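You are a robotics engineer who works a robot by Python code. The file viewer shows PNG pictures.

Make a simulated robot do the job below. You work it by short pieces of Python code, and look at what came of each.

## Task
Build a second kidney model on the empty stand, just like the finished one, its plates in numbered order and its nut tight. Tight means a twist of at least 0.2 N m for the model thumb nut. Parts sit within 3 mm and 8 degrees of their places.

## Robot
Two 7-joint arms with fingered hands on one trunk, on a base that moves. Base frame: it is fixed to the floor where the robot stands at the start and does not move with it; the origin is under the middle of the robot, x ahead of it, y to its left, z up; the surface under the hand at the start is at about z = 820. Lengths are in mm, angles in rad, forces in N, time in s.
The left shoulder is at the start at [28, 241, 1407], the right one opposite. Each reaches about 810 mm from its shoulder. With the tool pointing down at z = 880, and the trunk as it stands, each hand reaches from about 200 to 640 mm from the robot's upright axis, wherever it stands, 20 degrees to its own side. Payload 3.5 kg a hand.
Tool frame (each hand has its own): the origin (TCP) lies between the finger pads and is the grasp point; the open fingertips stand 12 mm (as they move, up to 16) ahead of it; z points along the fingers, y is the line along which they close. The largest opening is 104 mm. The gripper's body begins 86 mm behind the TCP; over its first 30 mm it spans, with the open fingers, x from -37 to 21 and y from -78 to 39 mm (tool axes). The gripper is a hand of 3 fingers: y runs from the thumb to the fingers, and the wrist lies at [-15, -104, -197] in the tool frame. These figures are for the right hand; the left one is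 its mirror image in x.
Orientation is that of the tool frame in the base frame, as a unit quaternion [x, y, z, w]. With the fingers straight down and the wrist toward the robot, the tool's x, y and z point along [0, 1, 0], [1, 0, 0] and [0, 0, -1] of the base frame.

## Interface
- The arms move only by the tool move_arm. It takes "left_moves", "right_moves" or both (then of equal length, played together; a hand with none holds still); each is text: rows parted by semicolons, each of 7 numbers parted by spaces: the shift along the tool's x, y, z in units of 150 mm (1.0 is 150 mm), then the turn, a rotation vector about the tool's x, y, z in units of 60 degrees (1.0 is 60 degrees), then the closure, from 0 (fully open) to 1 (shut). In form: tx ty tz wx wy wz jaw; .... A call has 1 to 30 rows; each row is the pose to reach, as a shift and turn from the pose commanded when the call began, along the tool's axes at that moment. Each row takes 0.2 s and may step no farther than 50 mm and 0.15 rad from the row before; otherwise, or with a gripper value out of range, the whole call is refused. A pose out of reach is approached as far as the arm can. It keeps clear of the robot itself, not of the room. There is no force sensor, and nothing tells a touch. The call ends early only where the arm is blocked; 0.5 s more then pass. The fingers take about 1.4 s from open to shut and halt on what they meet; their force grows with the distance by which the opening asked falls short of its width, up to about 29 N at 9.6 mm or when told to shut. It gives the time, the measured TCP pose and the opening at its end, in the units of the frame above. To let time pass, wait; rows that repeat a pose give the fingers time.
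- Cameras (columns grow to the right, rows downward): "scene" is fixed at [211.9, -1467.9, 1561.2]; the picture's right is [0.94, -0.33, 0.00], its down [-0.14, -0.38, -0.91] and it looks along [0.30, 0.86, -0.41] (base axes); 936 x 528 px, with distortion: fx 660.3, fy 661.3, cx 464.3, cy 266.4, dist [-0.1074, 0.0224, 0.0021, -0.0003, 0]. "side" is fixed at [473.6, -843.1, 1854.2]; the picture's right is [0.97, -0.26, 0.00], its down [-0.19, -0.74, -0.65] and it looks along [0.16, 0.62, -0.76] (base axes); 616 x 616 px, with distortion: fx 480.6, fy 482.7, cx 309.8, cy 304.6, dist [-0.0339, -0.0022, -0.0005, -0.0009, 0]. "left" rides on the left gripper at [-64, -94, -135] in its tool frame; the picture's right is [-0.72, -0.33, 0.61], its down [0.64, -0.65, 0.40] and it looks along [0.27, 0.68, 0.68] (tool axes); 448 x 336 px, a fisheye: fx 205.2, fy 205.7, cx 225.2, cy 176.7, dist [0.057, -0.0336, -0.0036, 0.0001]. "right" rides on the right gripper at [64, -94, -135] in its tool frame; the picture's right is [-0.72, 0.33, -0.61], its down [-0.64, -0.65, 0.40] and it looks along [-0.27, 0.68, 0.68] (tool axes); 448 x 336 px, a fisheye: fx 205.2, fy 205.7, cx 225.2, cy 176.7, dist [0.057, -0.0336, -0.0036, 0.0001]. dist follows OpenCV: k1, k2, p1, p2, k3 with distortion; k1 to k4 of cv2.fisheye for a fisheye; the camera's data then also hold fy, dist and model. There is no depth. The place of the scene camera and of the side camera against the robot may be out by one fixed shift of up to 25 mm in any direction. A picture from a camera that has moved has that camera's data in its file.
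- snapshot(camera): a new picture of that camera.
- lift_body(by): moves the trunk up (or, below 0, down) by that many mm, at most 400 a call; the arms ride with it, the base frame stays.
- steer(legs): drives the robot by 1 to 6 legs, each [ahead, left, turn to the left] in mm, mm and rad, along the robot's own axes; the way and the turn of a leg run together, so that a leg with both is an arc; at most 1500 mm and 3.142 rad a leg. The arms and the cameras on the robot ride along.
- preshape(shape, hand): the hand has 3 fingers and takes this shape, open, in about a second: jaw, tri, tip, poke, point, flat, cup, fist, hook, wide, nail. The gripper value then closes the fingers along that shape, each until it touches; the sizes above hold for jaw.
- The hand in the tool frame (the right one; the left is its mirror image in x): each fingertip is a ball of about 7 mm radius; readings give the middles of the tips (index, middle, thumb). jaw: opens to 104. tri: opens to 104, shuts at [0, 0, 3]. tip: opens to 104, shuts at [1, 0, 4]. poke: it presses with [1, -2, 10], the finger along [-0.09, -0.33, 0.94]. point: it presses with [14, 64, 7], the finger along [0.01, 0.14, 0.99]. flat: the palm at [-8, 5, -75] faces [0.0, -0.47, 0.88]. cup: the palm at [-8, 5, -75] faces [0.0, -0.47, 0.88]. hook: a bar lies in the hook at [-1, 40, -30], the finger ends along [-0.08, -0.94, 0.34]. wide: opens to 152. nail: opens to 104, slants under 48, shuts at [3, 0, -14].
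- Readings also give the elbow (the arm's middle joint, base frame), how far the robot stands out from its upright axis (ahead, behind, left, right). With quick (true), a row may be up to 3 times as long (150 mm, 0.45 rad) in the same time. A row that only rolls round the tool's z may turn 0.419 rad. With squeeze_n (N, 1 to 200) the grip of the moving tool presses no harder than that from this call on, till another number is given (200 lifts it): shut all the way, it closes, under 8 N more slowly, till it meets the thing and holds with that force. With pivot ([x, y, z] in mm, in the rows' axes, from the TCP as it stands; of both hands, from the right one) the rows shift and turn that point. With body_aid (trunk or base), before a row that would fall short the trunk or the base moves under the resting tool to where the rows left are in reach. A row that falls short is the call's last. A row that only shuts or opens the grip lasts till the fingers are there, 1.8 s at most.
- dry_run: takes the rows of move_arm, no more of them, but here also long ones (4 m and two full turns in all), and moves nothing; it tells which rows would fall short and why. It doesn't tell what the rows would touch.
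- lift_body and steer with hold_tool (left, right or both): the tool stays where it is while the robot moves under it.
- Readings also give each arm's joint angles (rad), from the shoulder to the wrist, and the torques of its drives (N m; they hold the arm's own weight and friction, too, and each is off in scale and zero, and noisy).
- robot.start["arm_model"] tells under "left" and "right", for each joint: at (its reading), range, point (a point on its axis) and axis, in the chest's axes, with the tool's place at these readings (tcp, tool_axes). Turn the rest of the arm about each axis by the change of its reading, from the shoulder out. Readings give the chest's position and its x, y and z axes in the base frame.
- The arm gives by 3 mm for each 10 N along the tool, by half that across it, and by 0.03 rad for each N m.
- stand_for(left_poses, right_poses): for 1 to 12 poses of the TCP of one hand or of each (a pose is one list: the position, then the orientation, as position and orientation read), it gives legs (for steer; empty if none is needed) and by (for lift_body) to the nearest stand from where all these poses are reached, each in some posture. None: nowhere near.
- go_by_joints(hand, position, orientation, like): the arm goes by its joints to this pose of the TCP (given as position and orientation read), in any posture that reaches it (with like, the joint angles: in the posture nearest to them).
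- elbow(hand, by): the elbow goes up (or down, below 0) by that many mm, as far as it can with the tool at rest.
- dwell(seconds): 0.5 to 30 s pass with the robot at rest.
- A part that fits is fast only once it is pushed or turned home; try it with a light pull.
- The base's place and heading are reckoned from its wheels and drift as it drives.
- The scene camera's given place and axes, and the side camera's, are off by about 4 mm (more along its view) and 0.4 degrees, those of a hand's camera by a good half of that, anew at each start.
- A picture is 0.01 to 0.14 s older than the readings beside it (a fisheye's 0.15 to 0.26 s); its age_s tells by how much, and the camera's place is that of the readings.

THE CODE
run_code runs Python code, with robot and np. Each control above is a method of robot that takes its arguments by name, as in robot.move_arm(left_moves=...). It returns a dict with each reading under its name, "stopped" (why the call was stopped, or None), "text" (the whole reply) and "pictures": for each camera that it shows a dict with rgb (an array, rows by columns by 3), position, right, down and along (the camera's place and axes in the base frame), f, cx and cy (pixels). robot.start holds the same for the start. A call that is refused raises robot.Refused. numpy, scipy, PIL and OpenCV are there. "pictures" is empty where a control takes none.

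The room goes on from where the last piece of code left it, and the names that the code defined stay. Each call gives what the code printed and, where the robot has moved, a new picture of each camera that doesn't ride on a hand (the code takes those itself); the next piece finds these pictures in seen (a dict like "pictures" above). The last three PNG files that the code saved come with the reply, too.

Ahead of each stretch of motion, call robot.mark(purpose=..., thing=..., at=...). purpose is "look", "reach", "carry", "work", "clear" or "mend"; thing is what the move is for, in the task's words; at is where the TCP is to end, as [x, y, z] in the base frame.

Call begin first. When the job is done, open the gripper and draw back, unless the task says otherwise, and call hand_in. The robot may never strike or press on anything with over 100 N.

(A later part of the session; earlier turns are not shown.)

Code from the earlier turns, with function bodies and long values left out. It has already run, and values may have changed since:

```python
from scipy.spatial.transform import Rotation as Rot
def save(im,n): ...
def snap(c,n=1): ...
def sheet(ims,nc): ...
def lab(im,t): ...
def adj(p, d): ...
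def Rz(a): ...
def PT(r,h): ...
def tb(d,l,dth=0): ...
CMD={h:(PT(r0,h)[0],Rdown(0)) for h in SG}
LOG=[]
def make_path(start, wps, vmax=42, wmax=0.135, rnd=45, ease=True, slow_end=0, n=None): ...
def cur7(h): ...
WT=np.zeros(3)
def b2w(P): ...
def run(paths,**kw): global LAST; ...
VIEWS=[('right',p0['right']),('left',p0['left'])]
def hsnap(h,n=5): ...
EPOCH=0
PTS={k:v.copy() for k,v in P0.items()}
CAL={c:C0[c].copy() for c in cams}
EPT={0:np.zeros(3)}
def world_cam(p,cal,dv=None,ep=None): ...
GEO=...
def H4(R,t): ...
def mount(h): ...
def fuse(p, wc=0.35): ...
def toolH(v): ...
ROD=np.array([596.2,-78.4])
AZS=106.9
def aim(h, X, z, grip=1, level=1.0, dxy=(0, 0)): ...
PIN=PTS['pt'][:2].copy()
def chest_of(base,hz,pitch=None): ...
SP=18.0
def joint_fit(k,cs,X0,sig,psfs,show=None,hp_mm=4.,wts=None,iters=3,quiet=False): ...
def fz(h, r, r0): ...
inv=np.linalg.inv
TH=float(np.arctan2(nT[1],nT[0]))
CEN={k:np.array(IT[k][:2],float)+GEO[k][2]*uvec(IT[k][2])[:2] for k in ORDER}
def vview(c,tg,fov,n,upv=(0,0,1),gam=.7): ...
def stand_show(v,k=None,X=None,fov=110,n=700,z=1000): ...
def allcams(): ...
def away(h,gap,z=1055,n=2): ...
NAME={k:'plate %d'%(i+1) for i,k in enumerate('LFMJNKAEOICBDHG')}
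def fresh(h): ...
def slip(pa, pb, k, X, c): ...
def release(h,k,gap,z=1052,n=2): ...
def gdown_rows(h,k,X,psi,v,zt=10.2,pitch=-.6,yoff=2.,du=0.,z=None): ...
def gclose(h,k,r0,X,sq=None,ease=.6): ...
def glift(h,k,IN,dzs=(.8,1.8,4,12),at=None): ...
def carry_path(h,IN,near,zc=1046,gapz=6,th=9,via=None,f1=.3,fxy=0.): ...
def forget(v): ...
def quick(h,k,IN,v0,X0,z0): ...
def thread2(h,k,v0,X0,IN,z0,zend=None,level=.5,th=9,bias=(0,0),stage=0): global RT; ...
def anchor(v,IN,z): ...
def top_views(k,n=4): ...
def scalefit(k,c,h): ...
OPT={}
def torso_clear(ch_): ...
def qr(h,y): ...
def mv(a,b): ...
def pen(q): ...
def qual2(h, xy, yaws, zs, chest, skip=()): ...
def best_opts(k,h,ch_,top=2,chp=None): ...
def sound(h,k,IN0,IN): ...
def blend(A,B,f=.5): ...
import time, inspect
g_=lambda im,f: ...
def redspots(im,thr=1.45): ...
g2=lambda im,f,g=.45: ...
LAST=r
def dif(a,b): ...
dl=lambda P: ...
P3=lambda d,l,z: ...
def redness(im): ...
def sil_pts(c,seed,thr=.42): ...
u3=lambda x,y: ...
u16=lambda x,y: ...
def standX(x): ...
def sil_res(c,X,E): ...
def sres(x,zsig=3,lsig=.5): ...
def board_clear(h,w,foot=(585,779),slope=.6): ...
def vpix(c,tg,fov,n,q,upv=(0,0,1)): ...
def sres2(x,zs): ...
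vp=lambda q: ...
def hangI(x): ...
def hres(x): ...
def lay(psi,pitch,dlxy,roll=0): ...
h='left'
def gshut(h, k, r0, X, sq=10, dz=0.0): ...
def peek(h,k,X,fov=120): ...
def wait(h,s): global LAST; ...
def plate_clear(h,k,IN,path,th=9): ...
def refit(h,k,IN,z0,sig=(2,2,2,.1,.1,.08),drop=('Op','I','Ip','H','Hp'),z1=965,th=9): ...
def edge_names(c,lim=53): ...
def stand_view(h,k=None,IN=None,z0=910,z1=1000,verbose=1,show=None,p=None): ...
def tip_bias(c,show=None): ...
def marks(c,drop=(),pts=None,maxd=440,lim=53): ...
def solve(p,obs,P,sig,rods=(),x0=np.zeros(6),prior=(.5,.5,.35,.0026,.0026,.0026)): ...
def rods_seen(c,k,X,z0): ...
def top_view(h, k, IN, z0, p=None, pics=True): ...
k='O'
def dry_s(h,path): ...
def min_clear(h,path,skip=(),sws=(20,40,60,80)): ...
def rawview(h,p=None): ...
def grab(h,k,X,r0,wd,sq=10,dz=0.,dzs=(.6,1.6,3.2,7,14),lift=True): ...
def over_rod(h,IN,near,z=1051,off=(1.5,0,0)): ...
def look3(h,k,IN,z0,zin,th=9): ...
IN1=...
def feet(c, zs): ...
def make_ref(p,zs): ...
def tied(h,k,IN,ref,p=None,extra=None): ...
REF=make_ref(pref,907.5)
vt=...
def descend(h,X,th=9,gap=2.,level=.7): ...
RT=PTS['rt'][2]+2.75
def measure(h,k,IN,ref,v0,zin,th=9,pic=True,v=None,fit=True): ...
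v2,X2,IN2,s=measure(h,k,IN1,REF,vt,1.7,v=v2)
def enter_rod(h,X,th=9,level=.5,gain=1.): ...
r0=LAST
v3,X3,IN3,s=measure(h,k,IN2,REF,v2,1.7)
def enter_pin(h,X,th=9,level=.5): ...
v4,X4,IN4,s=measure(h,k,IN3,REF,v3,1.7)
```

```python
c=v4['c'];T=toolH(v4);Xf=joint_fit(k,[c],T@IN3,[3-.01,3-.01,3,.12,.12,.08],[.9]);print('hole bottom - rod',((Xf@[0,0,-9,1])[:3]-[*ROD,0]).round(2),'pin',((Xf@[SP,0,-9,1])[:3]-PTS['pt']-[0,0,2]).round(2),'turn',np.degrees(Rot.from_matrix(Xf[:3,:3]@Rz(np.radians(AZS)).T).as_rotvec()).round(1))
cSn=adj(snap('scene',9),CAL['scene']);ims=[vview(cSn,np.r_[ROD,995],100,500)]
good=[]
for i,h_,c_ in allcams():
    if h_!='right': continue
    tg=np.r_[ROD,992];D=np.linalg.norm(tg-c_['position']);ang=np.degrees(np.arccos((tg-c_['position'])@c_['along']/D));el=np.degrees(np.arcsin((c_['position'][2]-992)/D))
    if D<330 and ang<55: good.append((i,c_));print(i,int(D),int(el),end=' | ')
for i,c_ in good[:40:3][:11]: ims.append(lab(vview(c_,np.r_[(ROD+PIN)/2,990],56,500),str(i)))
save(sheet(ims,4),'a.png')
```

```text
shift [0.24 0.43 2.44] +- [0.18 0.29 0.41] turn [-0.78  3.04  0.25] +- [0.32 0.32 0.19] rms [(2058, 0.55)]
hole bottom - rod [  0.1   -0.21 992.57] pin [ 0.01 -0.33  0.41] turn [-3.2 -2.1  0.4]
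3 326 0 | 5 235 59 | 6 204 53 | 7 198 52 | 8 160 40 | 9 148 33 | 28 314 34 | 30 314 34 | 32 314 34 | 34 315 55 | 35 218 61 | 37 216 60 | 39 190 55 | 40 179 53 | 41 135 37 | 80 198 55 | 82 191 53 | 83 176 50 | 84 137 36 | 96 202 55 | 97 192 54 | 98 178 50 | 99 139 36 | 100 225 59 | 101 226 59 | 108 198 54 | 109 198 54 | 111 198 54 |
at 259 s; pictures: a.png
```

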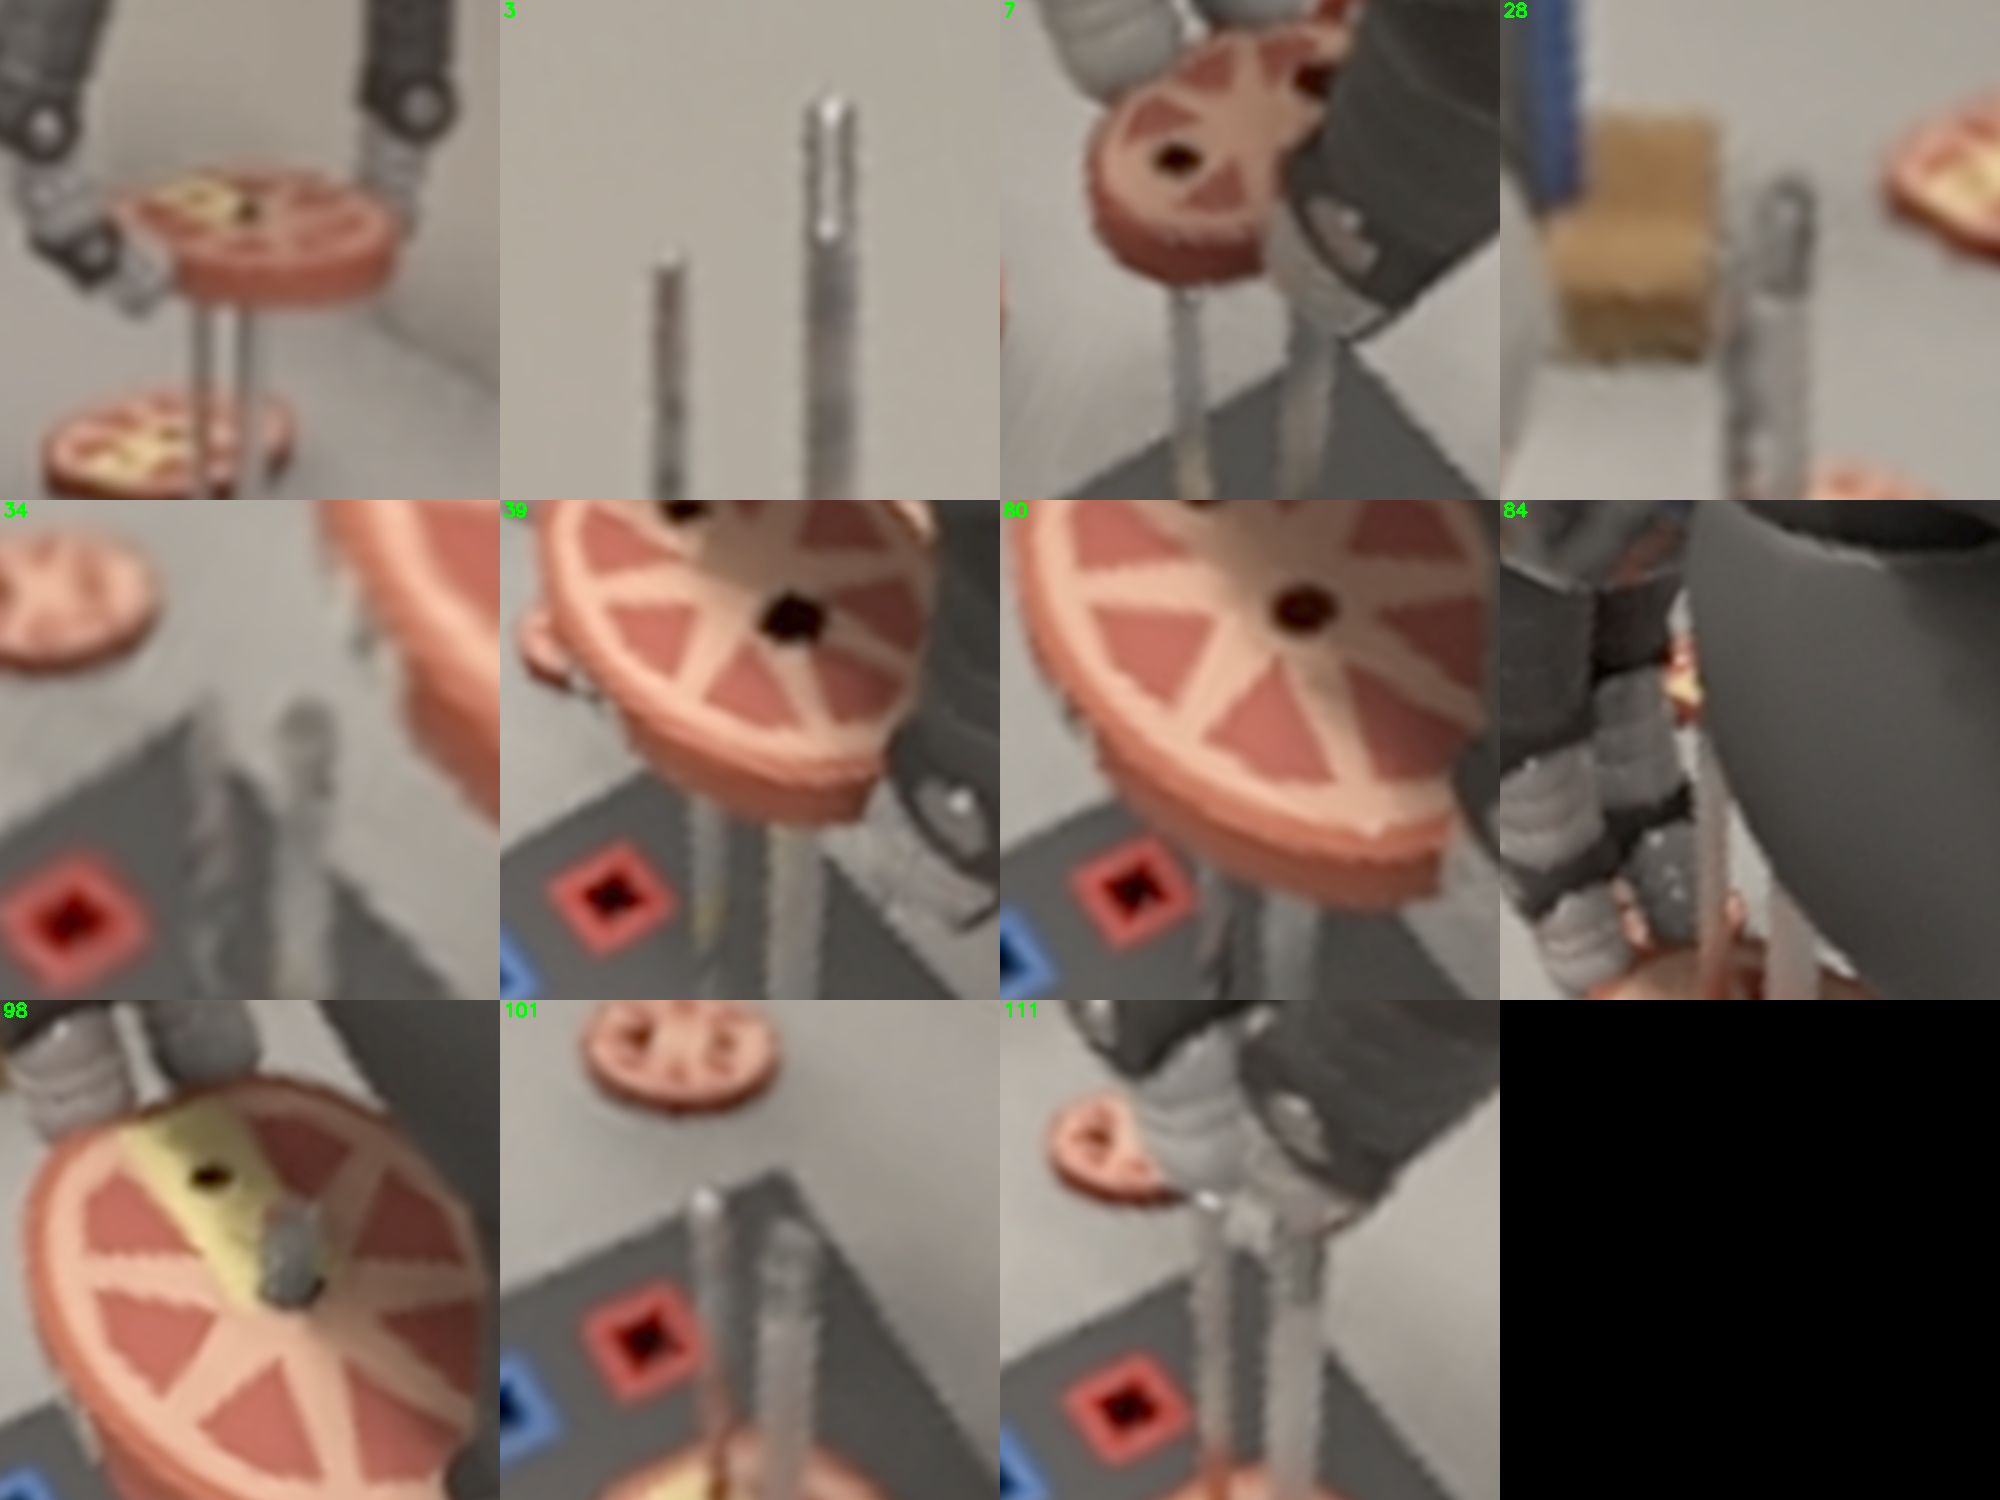

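```python
w0=cur7(h);w=aim(h,Xf,1003.,level=.7);w[:2]=w0[:2]+[-.3,0];w[2]=w0[2]+5.3;print(w0.round(1),w.round(1))
r=run({h:np.array([w0+(w-w0)*.5,w0+(w-w0)*.9,w])});print(fz(h,r,r0))
INf=inv(T)@Xf
def measure_on(h,k,IN,ref,v0,th=9):
    # for a part that is on the rod: free depth
    v=tied(h,k,IN,ref);T=toolH(v);s=slip(v0['p'],v['p'],k,toolH(v0)@IN,v0['c']);X=joint_fit(k,[v['c']],T@IN,[1.5,1.5,1.5,.06,.06,.05],[.9 if h=='left' else .6],quiet=True);IN=inv(T)@X
    print('slip',s,'in hand',IN[:3,3].round(2),np.degrees(IN[:2,2]).round(1),'hole bottom - rod',((X@[0,0,-th,1])[:3]-[*ROD,0]).round(2),'pin',((X@[SP,0,-th,1])[:3]-PTS['pt']-[0,0,2]).round(2),'turn',np.degrees(Rot.from_matrix(X[:3,:3]@Rz(np.radians(AZS)).T).as_rotvec()).round(1),'tool-cmd',(T[:3,3]-b2w(CMD[h][0])).round(1))
    save(sheet([stand_show(v,k,X,110,800,985),vview(v['c'],np.r_[(ROD+PIN)/2,985],110,800)],2),'a.png');return v,X,IN,s
v5,X5,IN5,s=measure_on(h,k,INf,REF,v4)
```

```text
[ 585.1  -67.   995.8 -164.8    1.1   -0.8    1. ] [ 584.8  -67.  1001.1 -165.2   -1.4   -1.6    1. ]
t260.0 left pos [ 586.2  -67.5 1002.3] err [ 1.4 -0.5  1.2] rot err [ 0.14 -0.31 -0.04] gap 44.9 swivel 75 q [0.69, 0.95, -0.83, 1.34, 1.64, -1.83, -2.17] tips [[-6.9, 26.7, 3.9], [10.0, 27.7, 4.5], [-0.4, -35.1, 3.3]]
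[ 0.5 -1.  -0.8]
dv [ 0.7  -0.03  0.27] [-0.09 -0.35 -0.05] {} n 10 0
slip (array([0.14, 0.02]), np.float64(0.99)) in hand [ 2.5  -3.03 -0.62] [-3.2  1.1] hole bottom - rod [  0.59  -0.33 993.34] pin [ 0.63 -0.37  1.71] turn [-1.9 -0.5 -0.1] tool-cmd [ 1.8 -0.4  0.7]
at 260 s; pictures: scene, side, a.png
```

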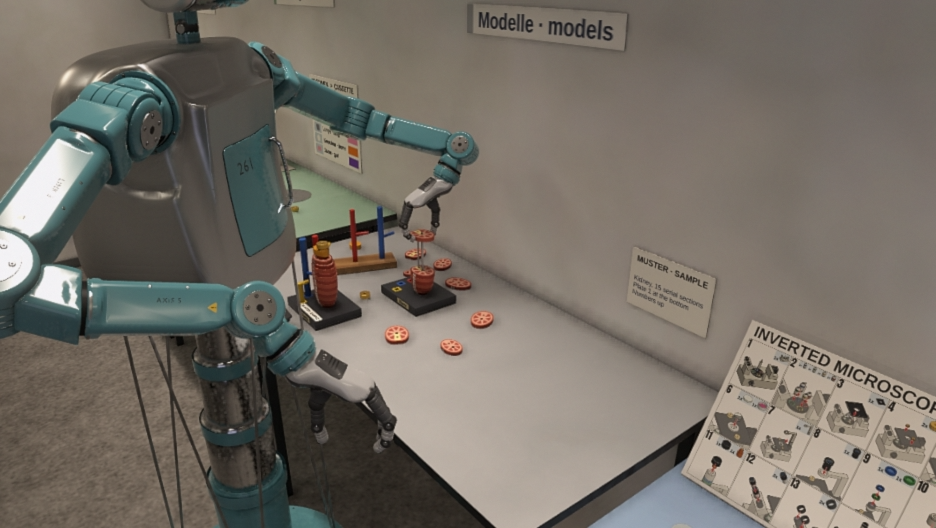

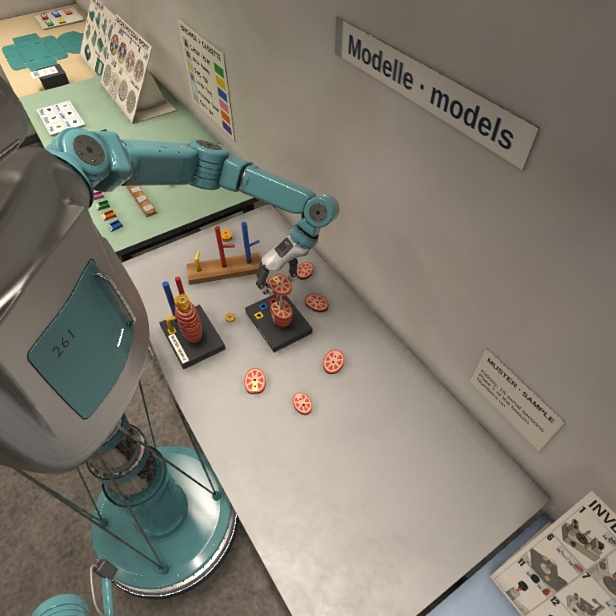

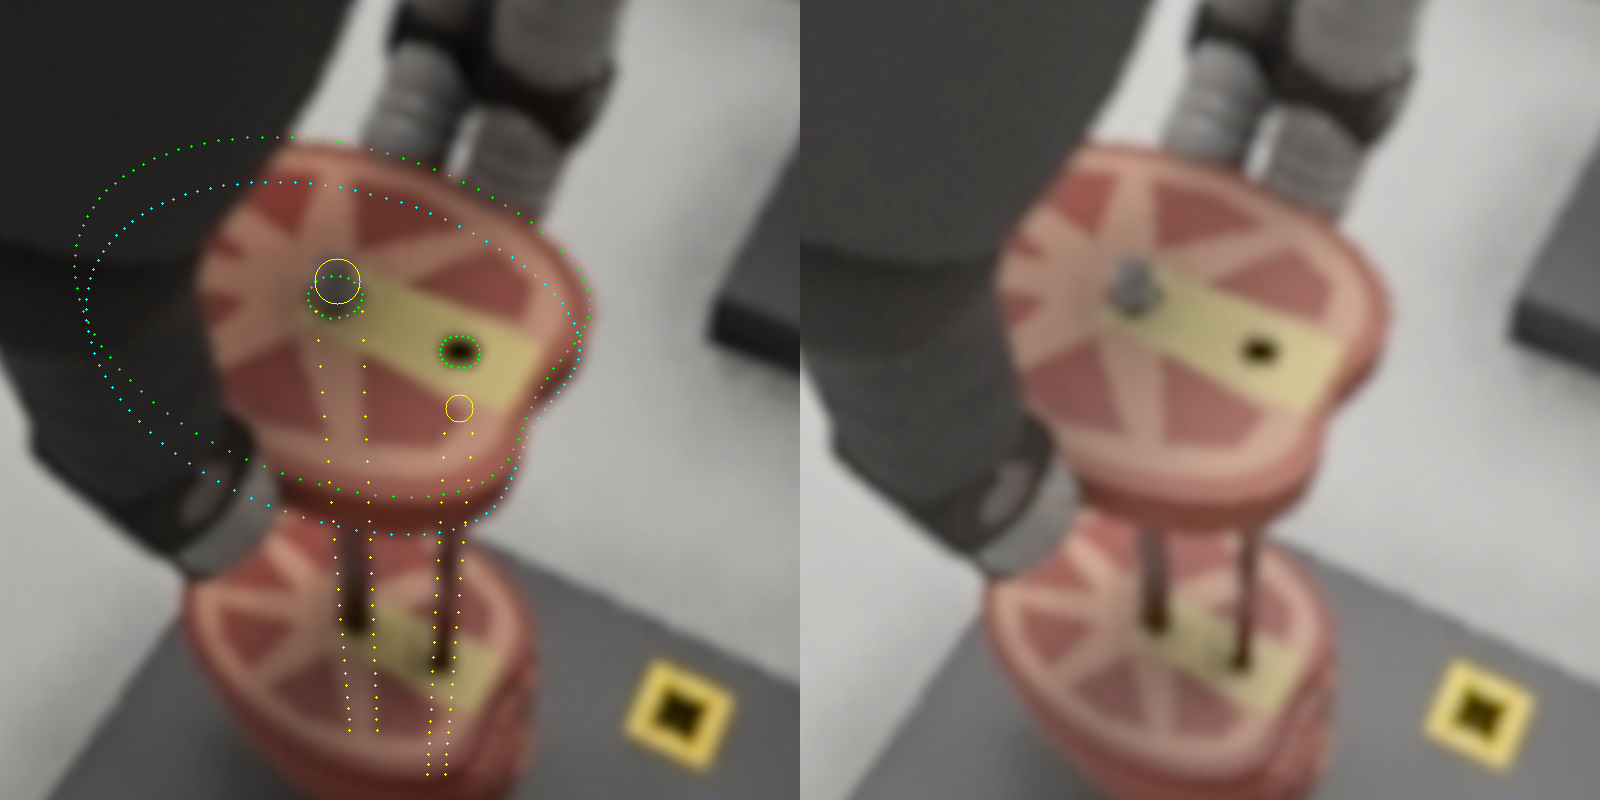

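```python
r0=LAST;w0=cur7(h);w=aim(h,X5,X5[2,3],level=.6);d_=((X5@[0,0,-9,1])[:2]-ROD);w[:2]=w0[:2]-d_;print(w0.round(2),w.round(2))
r=run({h:np.array([w+np.r_[0,0,d,0,0,0,0] for d in(0,-.8,-1.7,-2.6,-3.5)])});print(fz(h,r,r0))
v6,X6,IN6,s=measure_on(h,k,IN5,REF,v5)
```

```text
[ 584.75  -66.99 1001.14 -165.19   -1.42   -1.62    1.  ] [ 584.17  -66.66 1001.21 -165.12   -2.61   -1.65    1.  ]
t261.0 left pos [585.7 -67.8 997.8] err [ 1.5 -1.1  0.1] rot err [ 0.01 -0.27 -0.13] gap 44.9 swivel 75 q [0.7, 0.94, -0.84, 1.33, 1.63, -1.83, -2.17] tips [[-6.9, 26.7, 3.9], [10.0, 27.7, 4.5], [-0.4, -35.1, 3.3]]
[-0.1  0.8  0.6]
dv [-0.21 -0.44  2.  ] [ 0.3  -0.16 -0.08] {'C': [-0.0, -0.5], 'Cp': [-0.2, -0.5]} n 10 1
slip (array([0.03, 0.11]), np.float64(0.99)) in hand [ 2.47 -3.22 -0.72] [-2.9  1.3] hole bottom - rod [ -0.77   0.02 991.54] pin [-0.72 -0.01  0.53] turn [-0.  -0.1 -0.1] tool-cmd [ 0.9 -0.7  2.3]
at 261 s; pictures: scene, side, a.png
```

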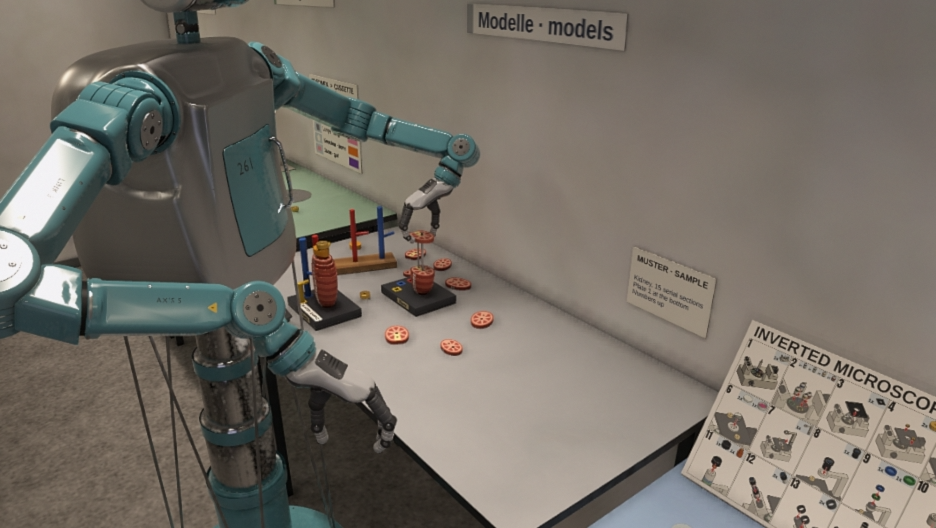

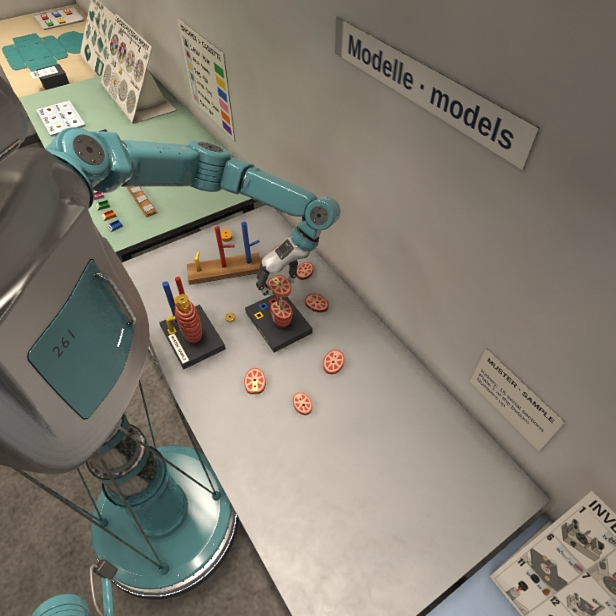

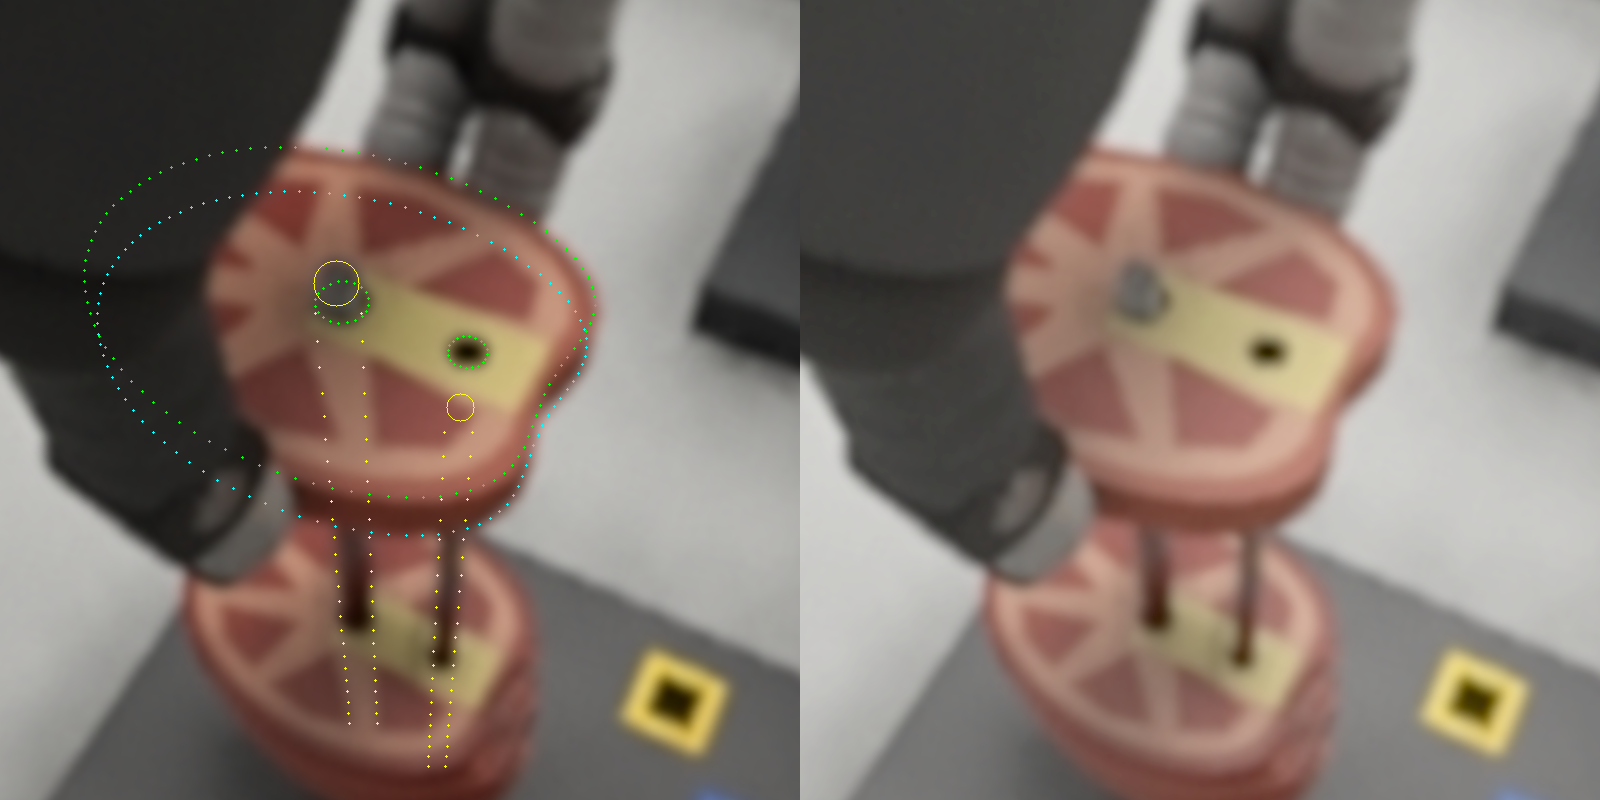

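```python
r0=LAST;w=cur7(h);w[0]+=.35
r=run({h:np.array([w+np.r_[0,0,d,0,0,0,0] for d in(-.7,-1.8,-3.2,-5)])});F=fz(h,r,r0);print(F)
v7,X7,IN7,s=measure_on(h,k,IN6,REF,v6)
```

```text
t262.1 left pos [585.7 -67.8 992.7] err [ 1.2 -1.1 -0. ] rot err [ 0.01 -0.27 -0.13] gap 44.1 swivel 75 q [0.69, 0.93, -0.85, 1.31, 1.62, -1.83, -2.18] tips [[-5.9, 28.6, 4.0], [12.4, 26.9, 3.6], [-0.1, -35.0, 3.1]]
[1.  0.  0.4]
dv [-0.45  0.48  1.53] [ 0.29 -0.09 -0.09] {'C': [0.1, -0.5], 'rf': [0.5, 0.3]} n 10 0
slip (array([-0.68,  0.18]), np.float64(0.97)) in hand [ 3.06 -3.04 -0.8 ] [-2.2  1.9] hole bottom - rod [ -0.74   0.04 986.09] pin [-0.59  0.04 -4.71] turn [ 0.8 -0.4 -0.5] tool-cmd [ 0.6 -0.2  1.8]
at 262 s; pictures: scene, side, a.png
```

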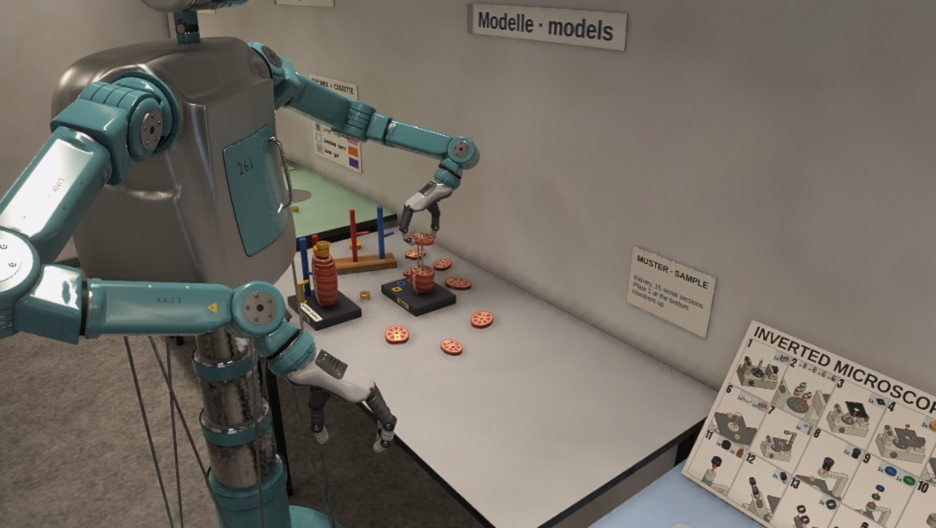

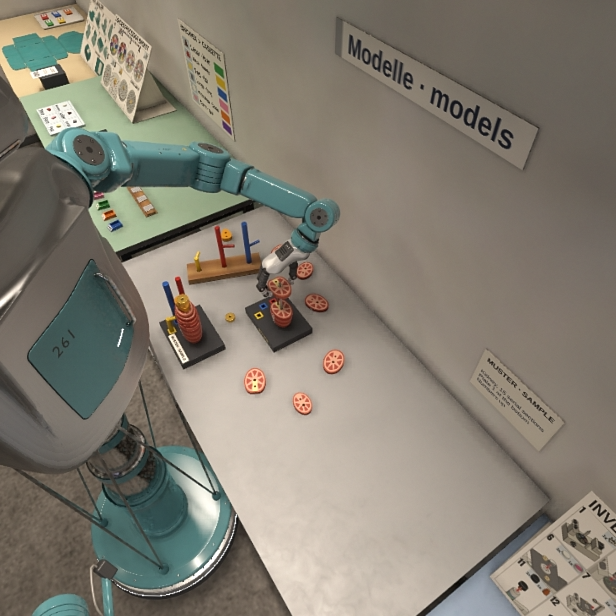

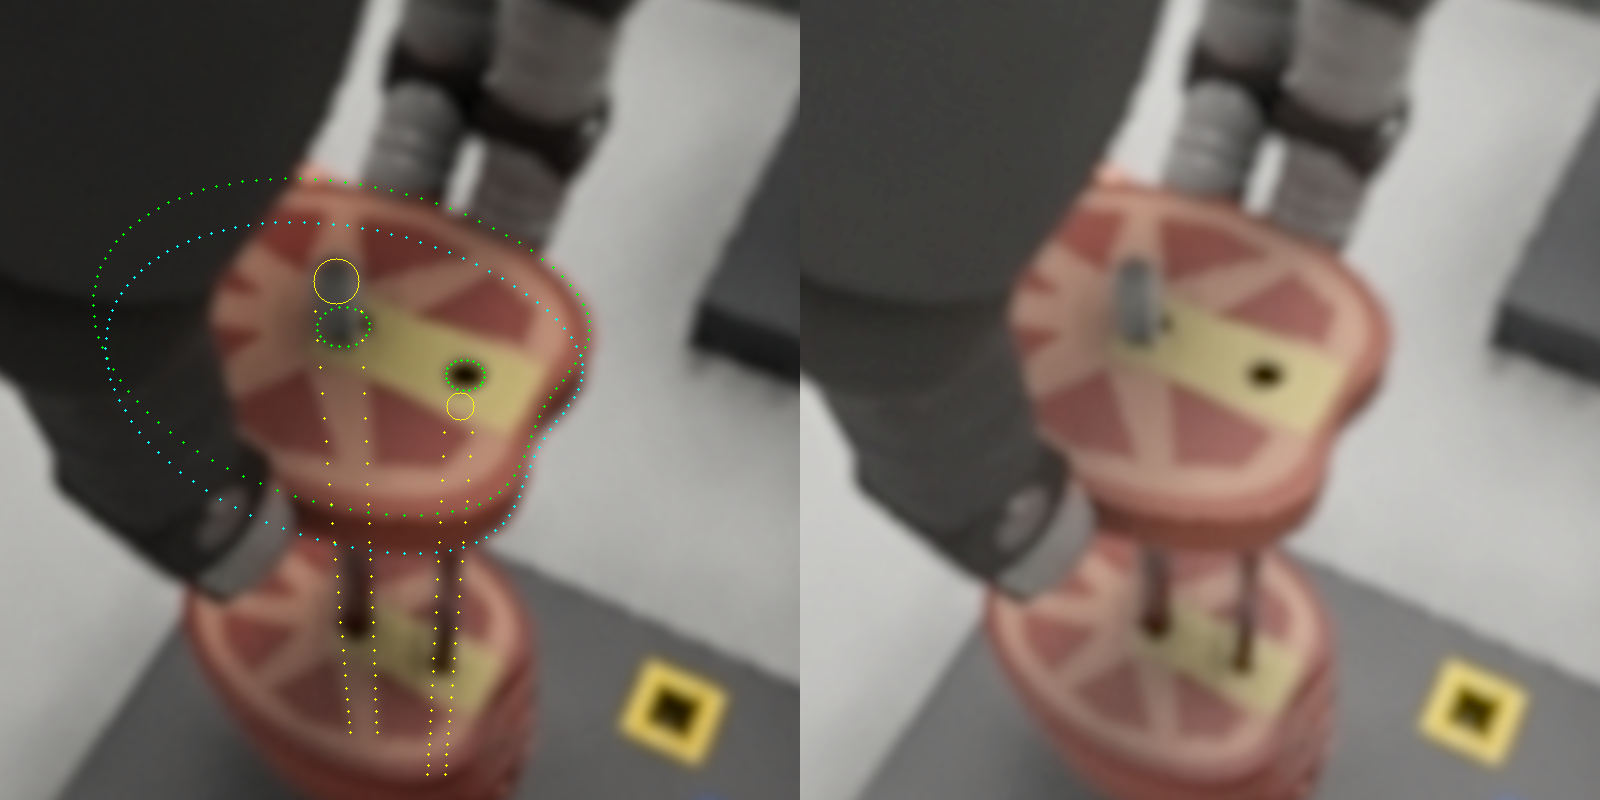

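```python
def slide_down(h,k,X,IN,vlast,n_plate,zmin=938.,th=9):
    r0=LAST;w=cur7(h);top=844.5+9*n_plate+(th-9);ze=max(zmin,w[2]-(X[2,3]-top)+1.5);d=w[2]-ze
    if d>1.5:
        n=2+int(d/16);f=(1-np.cos(np.pi*(np.arange(1,n+1)/n)))/2;r=run({h:np.array([w-np.r_[0,0,d*x,0,0,0,0] for x in f])})
    F=fz(h,LAST,r0);p=fuse(hsnap(h));s=slip(vlast['p'],p,k,toolH(vlast)@IN,vlast['c']);print('force',F,'slip',s);return abs(F[2])<6 and np.abs(s[0]).max()<1.5
def let_go(h,k,gap,n_plate,z=1050,th=9):
    op,up_=away(h,gap,z,2);up_[4:6]=0;robot.mark(purpose='clear',thing=NAME[k],at=[float(x) for x in up_[:3]])
    r=run({h:np.vstack([op,make_path(op[-1],[up_])])});p=fuse(hsnap(h));c=world_cam(p,CAL[h],None,EPT[EPOCH]);Xs=H4(Rz(np.radians(AZS)),[*ROD,844.5+9*n_plate+th-9])
    save(sheet([stand_show(dict(c=c),k,Xs,150,800,960),vview(c,np.r_[(ROD+PIN)/2,960],150,800)],2),'a.png');return p
if slide_down(h,k,X7,IN7,v7,8): p8=let_go(h,k,69,8)
```

```text
t263.5 left pos [587.  -67.5 938.7] err [ 2.5 -0.8  0.7] rot err [ 0.01 -0.27 -0.13] gap 44.1 swivel 75 q [0.67, 0.83, -0.88, 1.13, 1.54, -1.75, -2.3] tips [[-5.9, 28.6, 4.0], [12.4, 26.9, 3.6], [-0.1, -35.0, 3.1]]
force [-0.7 -0.8  0.5] slip (array([-0.26, -0.03]), np.float64(0.86))
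t266.1 left pos [ 586.   -68.9 1050.8] err [ 1.5 -2.2  0.8] rot err [-0.05 -0.25 -0.09] gap 69.2 swivel 73 q [0.7, 1.03, -0.76, 1.49, 1.7, -1.88, -2.08] tips [[-5.9, 42.6, 3.9], [11.4, 42.2, 3.3], [0.1, -41.7, 3.4]]
at 266 s; pictures: scene, side, a.png
```

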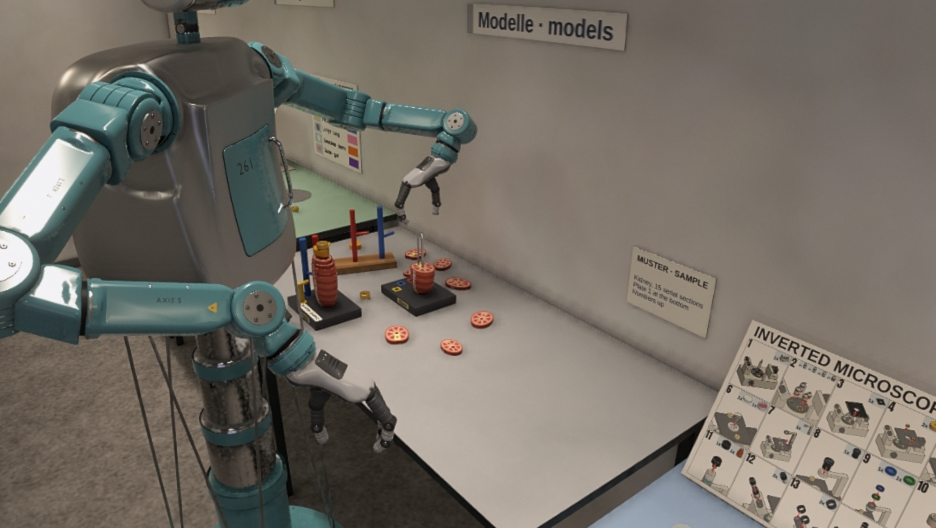

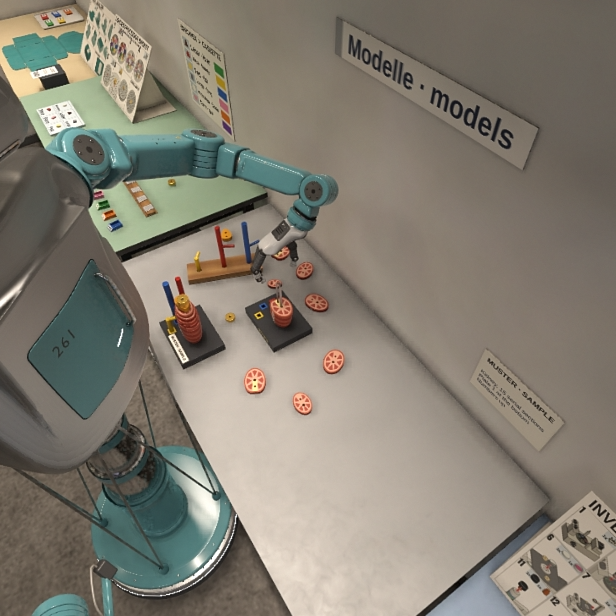

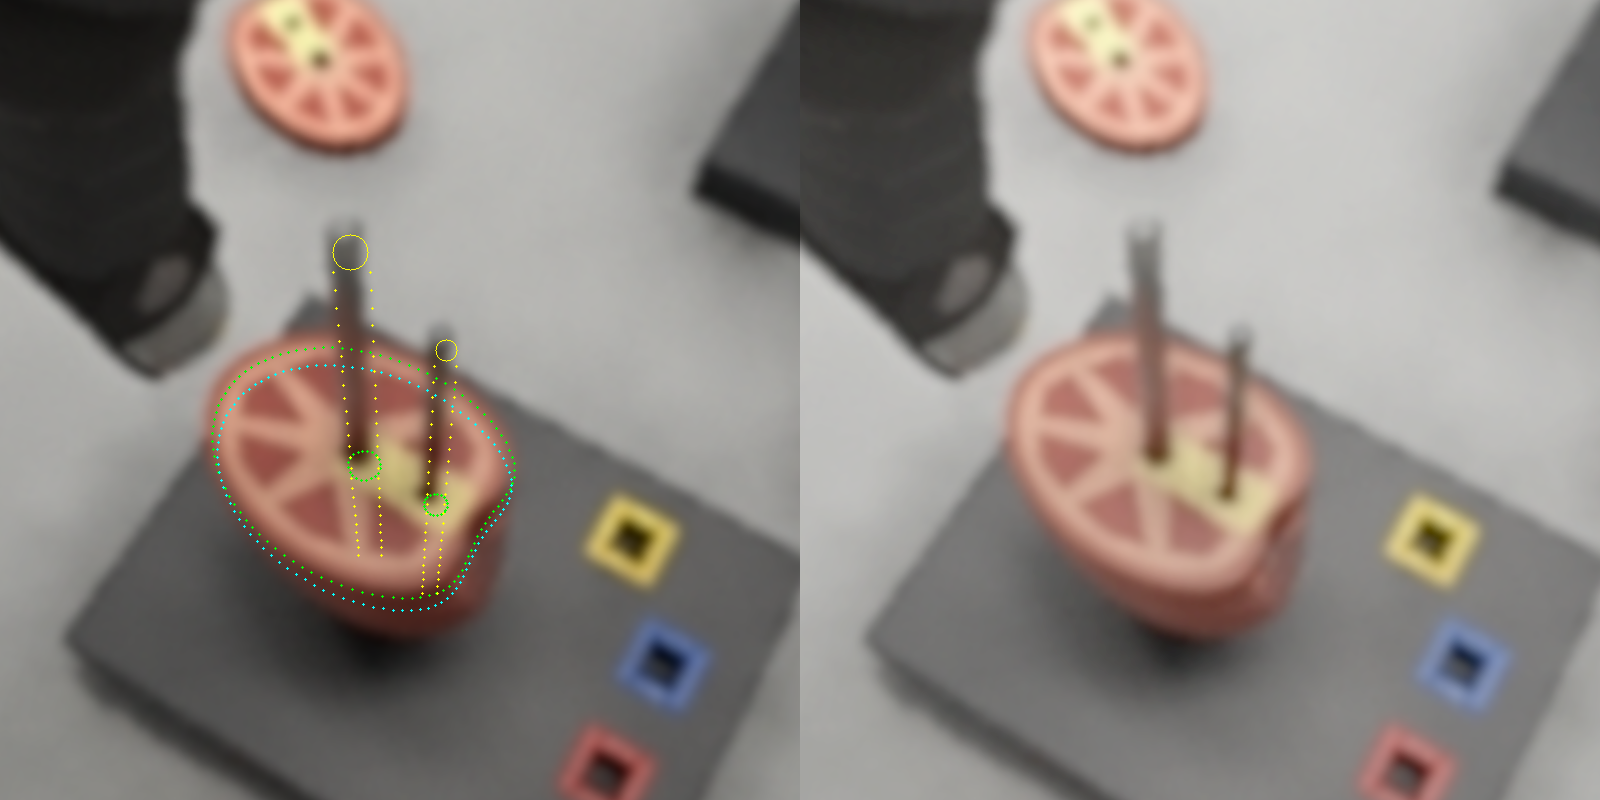

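```python
E_=[(np.array(r_['left_position'])-cm['left'][0],np.degrees(Rot.from_matrix(PT(r_,'left')[1]@cm['left'][1].T).as_rotvec())) for cm,r_ in LOG if r_['time_s']>217]
print('reading-cmd',np.mean([e[0] for e in E_],0).round(2),np.std([e[0] for e in E_],0).round(2),np.mean([e[1] for e in E_],0).round(2),np.std([e[1] for e in E_],0).round(2))
Q_=[q for h_,q in VIEWS if h_=='left' and q.get('epoch')==EPOCH and 'raw' in q]
D_=np.array([(q['raw']@inv(mount('left')))[:3,3]-q['cmd'][0] for q in Q_]);R_=np.array([q['read'][0]-q['cmd'][0] for q in Q_]);print('cam-cmd',D_.mean(0).round(2),D_.std(0).round(2),'cam-reading',(D_-R_).std(0).round(2))
c=world_cam(p8,CAL[h],None,EPT[EPOCH]);obs={n:q for n,q in marks(c).items() if n in REF['P']}
v8=solve(p8,obs,REF['P'],{'*':.22},prior=(1,1,.8,.003,.003,.003));sh=[];tip_bias(v8['c'],sh)
Xs=joint_fit(k,[v8['c']],H4(Rz(np.radians(AZS)),[*ROD,916.5]),[1,1,2.9,.03,.03,.05],[.9]);print(Xs[:3,3].round(1))
save(sheet([stand_show(v8,k,H4(Rz(np.radians(AZS)),[*ROD,916.5]),150,800,960),np.vstack(sh)],2)[:,:1100],'a.png')
```

```text
reading-cmd [ 1.79 -0.23  0.4 ] [1.02 0.85 1.14] [ 0.01 -0.28  0.  ] [0.1  0.17 0.12]
cam-cmd [ 1.69 -0.41  0.4 ] [0.76 0.79 1.11] cam-reading [0.81 1.05 0.81]
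dv [ 0.38  2.11 -0.71] [ 0.2  -0.04 -0.03] {} n 8 0
rt seen at [0.63 1.12] misfit 0.18
pt seen at [-0.19  0.2 ] misfit 0.15
shift [-0.15 -0.06  1.49] +- [0.24 0.35 1.01] turn [ 0.27 -1.01 -1.33] +- [0.8  0.77 0.28] rms [(1158, 0.7)]
[597.5 -79.3 918. ]
at 266 s; pictures: a.png
```

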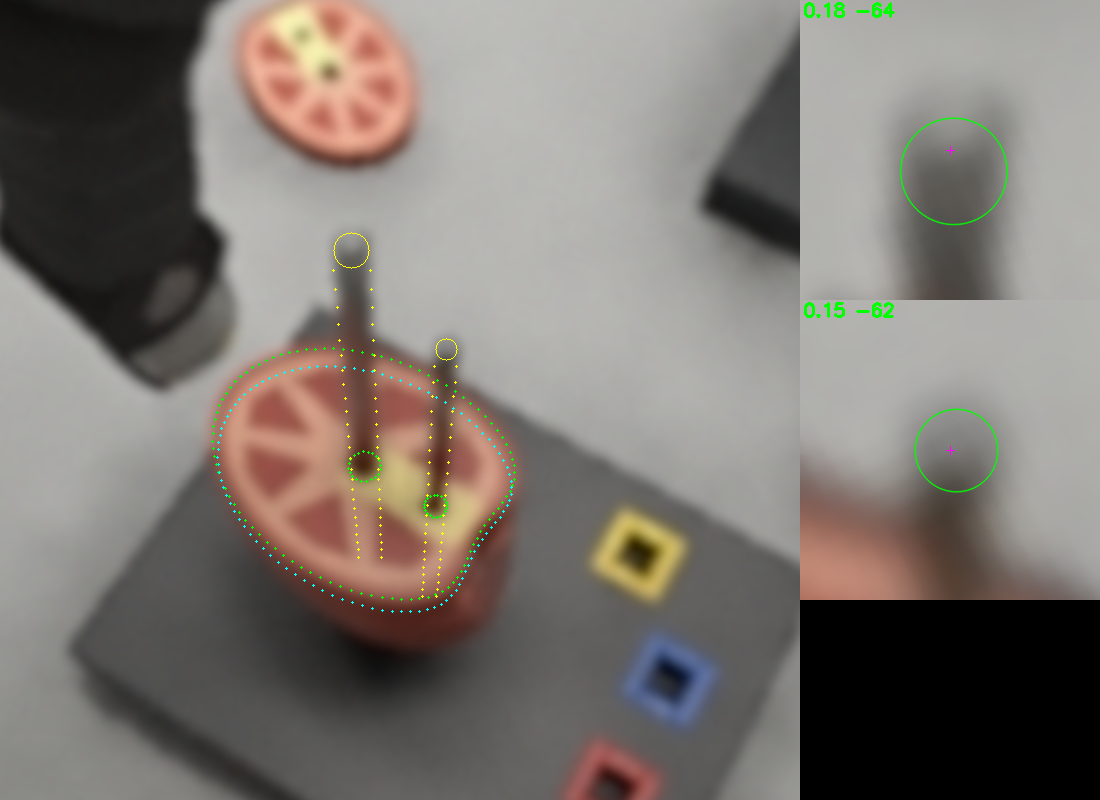

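```python
CMD['left']=(CMD['left'][0]+np.array([1.75,-.3,.2]),CMD['left'][1])
t0_=time.time()
seq=['E','I','C','B','D','H','G','ad'];RES={}
def opts_sq(k,h_,ch_):
    O_=[o for o in OPT[k,h_] if abs(o[1])<=8 and o[4]>8 and not(o[0]==0 and GEO[k][3]>4)]
    if not O_: return None
    a,qa=qual2(h_,CEN[k],[o[2] for o in O_],[832,930],ch_);b,qb=qual2(h_,ROD,[o[3] for o in O_],[950,1045],ch_,skip=('rod','pin','stack'))
    q=np.minimum(a,b)-np.array([abs(o[1])/8*.15 for o in O_]);i=q.argmax();return (round(float(q[i]),1),int(O_[i][0]),int(O_[i][1]),int(O_[i][2]))
for l in(-360,-290,-220,-150,-80):
    for deg in(-55,-43,-30,-18):
        for hz in(1340,1395):
            ch_=chest_of(tb(35,l,deg),hz);RES[l,deg,hz]=[opts_sq(k_,'left',ch_) for k_ in seq]
print(time.time()-t0_)
for key,v_ in RES.items():
    s=' '.join(('%s:%s/%d%+d'%(k_,o[0],o[1],o[2]) if o and o[0]>.4 else '%s:--'%k_).ljust(14) for k_,o in zip(seq,v_))
    if sum(bool(o and o[0]>.4) for o in v_)>=5 or (v_[0] and v_[0][0]>.4): print(key,s)
```

```text
3.7989864349365234
(-360, -55, 1395) E:--           I:0.7/90+8     C:1.2/180+0    B:--           D:1.2/180+0    H:0.9/180+0    G:0.6/90+0     ad:--         
(-360, -43, 1395) E:--           I:0.7/90+8     C:1.1/180+8    B:0.5/-90+8    D:1.2/180+0    H:1.0/180+0    G:0.7/90+0     ad:--         
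(-360, -30, 1395) E:--           I:0.9/-90+0    C:--           B:0.7/-90+8    D:0.7/180-8    H:1.2/180+0    G:0.5/90+0     ad:--         
(-290, -55, 1395) E:--           I:0.5/90+0     C:1.2/180+0    B:--           D:1.2/180+0    H:0.9/180+0    G:0.9/90+0     ad:0.5/90+8   
(-290, -43, 1395) E:--           I:0.9/-90+0    C:1.1/180+8    B:0.5/-90+8    D:1.2/180+0    H:1.2/180+0    G:0.9/90+0     ad:0.8/90+0   
(-290, -30, 1395) E:--           I:--           C:--           B:0.5/-90+8    D:0.6/180-8    H:1.2/180+0    G:0.7/90+0     ad:0.7/90+8   
(-220, -55, 1340) E:0.9/90+0     I:--           C:0.6/180+0    B:--           D:--           H:--           G:--           ad:0.9/90+0   
(-220, -55, 1395) E:--           I:0.9/-90+0    C:1.2/180+0    B:--           D:1.2/180+0    H:1.2/180+0    G:0.9/90+0     ad:0.9/90+0   
(-220, -43, 1340) E:0.7/90+8     I:0.7/-90+0    C:1.2/180+0    B:--           D:0.9/180+0    H:--           G:--           ad:0.9/90+0   
(-220, -43, 1395) E:--           I:--           C:1.1/180+8    B:0.6/-90+8    D:1.2/180+0    H:1.2/180+0    G:0.9/90+0     ad:0.9/90+0   
(-220, -30, 1340) E:--           I:--           C:1.1/180+8    B:--           D:1.2/180+0    H:1.1/180+0    G:0.6/90+0     ad:0.7/90+8   
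(-150, -55, 1340) E:0.9/90+0     I:0.5/-90-8    C:1.2/180+0    B:--           D:1.2/180+0    H:0.7/180-8    G:0.8/90+0     ad:0.9/90+0   
(-150, -55, 1395) E:0.7/90+8     I:--           C:1.2/180+0    B:0.5/-90+8    D:1.2/180+0    H:1.2/180+0    G:0.9/90+0     ad:0.9/90+0   
(-150, -43, 1340) E:0.9/90+0     I:--           C:1.2/180+0    B:--           D:1.2/180+0    H:1.2/180+0    G:0.8/90+0     ad:0.9/90+0   
(-80, -55, 1340) E:0.9/90+0     I:--           C:1.2/180+0    B:--           D:1.2/180+0    H:1.1/180+8    G:0.7/90-8     ad:0.9/90+0   
(-80, -55, 1395) E:0.9/90+8     I:--           C:1.0/180+8    B:--           D:1.2/180+0    H:--           G:0.9/90+0     ad:0.9/90+8
at 266 s; pictures: none, as the robot has not moved
```

```python
def opts_sq(k,h_,ch_):
    O_=[o for o in OPT[k,h_] if abs(o[1])<=(15 if abs(o[0])==90 else 8) and o[4]>8 and not(o[0]==0 and GEO[k][3]>4)]
    if not O_: return None
    a,qa=qual2(h_,CEN[k],[o[2] for o in O_],[832,930],ch_);b,qb=qual2(h_,ROD,[o[3] for o in O_],[950,1045],ch_,skip=('rod','pin','stack'))
    q=np.minimum(a,b)-np.array([abs(o[1])/8*.12 for o in O_]);i=q.argmax();return (round(float(q[i]),1),int(O_[i][0]),int(O_[i][1]),int(O_[i][2]))
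RES={}
for l in(-240,-215,-190,-165):
    for deg in(-58,-52,-46,-40):
        for hz in(1335,1350,1365,1380):
            ch_=chest_of(tb(35,l,deg),hz);RES[l,deg,hz]=[opts_sq(k_,'left',ch_) for k_ in seq]
sc_=lambda v_:sum(min(max(o[0],-.5),.9) for o in v_)+2*min(min(o[0] for o in v_[:2]),.8)
for key in sorted(RES,key=lambda q:-sc_(RES[q]))[:10]:
    print(key,' '.join(('%s:%s/%d%+d'%(k_,o[0],o[1],o[2])).ljust(14) for k_,o in zip(seq,RES[key])))
print(dl(b2w(np.r_[LAST['robot x, y, heading'][:2],0])),np.degrees(LAST['robot x, y, heading'][2]+WT[2]-TH),LAST['chest position'])
```

```text
(-165, -52, 1365) E:0.9/90+0     I:0.8/-90+0    C:1.2/180+0    B:0.3/-90+8    D:1.2/180+0    H:1.2/180+0    G:0.9/90+0     ad:0.9/90+0   
(-165, -58, 1365) E:0.9/90+0     I:0.8/-90+0    C:1.2/180+0    B:0.2/-90+8    D:1.2/180+0    H:1.1/180-8    G:0.9/90+0     ad:0.9/90+0   
(-165, -58, 1380) E:0.8/90+8     I:0.8/-90+0    C:1.2/180+0    B:0.3/-90+8    D:1.2/180+0    H:1.2/180+0    G:0.9/90+0     ad:0.9/90+0   
(-190, -52, 1365) E:0.8/90+8     I:0.8/-90+0    C:1.2/180+0    B:0.2/-90+8    D:1.2/180+0    H:1.0/180-8    G:0.9/90+0     ad:0.9/90+0   
(-190, -46, 1350) E:0.9/90+0     I:0.8/-90+0    C:1.2/180+0    B:0.2/-90+8    D:1.2/180+0    H:0.9/180-8    G:0.8/-90-15   ad:0.9/90+0   
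(-190, -58, 1380) E:0.7/90+8     I:0.7/-90+0    C:1.2/180+0    B:0.4/-90+15   D:1.2/180+0    H:1.2/180+0    G:0.9/90+0     ad:0.9/90+0   
(-190, -46, 1365) E:0.8/90+8     I:0.7/-90+0    C:1.2/180+0    B:0.3/-90+8    D:1.2/180+0    H:1.2/180+0    G:0.9/90+0     ad:0.9/90+0   
(-165, -52, 1350) E:0.9/90+0     I:0.7/-90-15   C:1.2/180+0    B:0.2/-90+8    D:1.2/180+0    H:0.9/180-8    G:0.9/90+0     ad:0.9/90+0   
(-190, -52, 1380) E:0.6/90+8     I:0.9/-90+0    C:1.2/180+0    B:0.4/-90+15   D:1.2/180+0    H:1.2/180+0    G:0.9/90+0     ad:0.9/90+0   
(-215, -40, 1350) E:0.8/90+8     I:0.8/-90+0    C:1.2/180+0    B:0.3/-90+8    D:1.2/180+0    H:0.8/180-8    G:0.6/90+0     ad:0.9/90+0   
[  36. -306.    0.] -43.644657863556205 [130.1, -274.4, 1393.8]
at 266 s; pictures: none, as the robot has not moved
```

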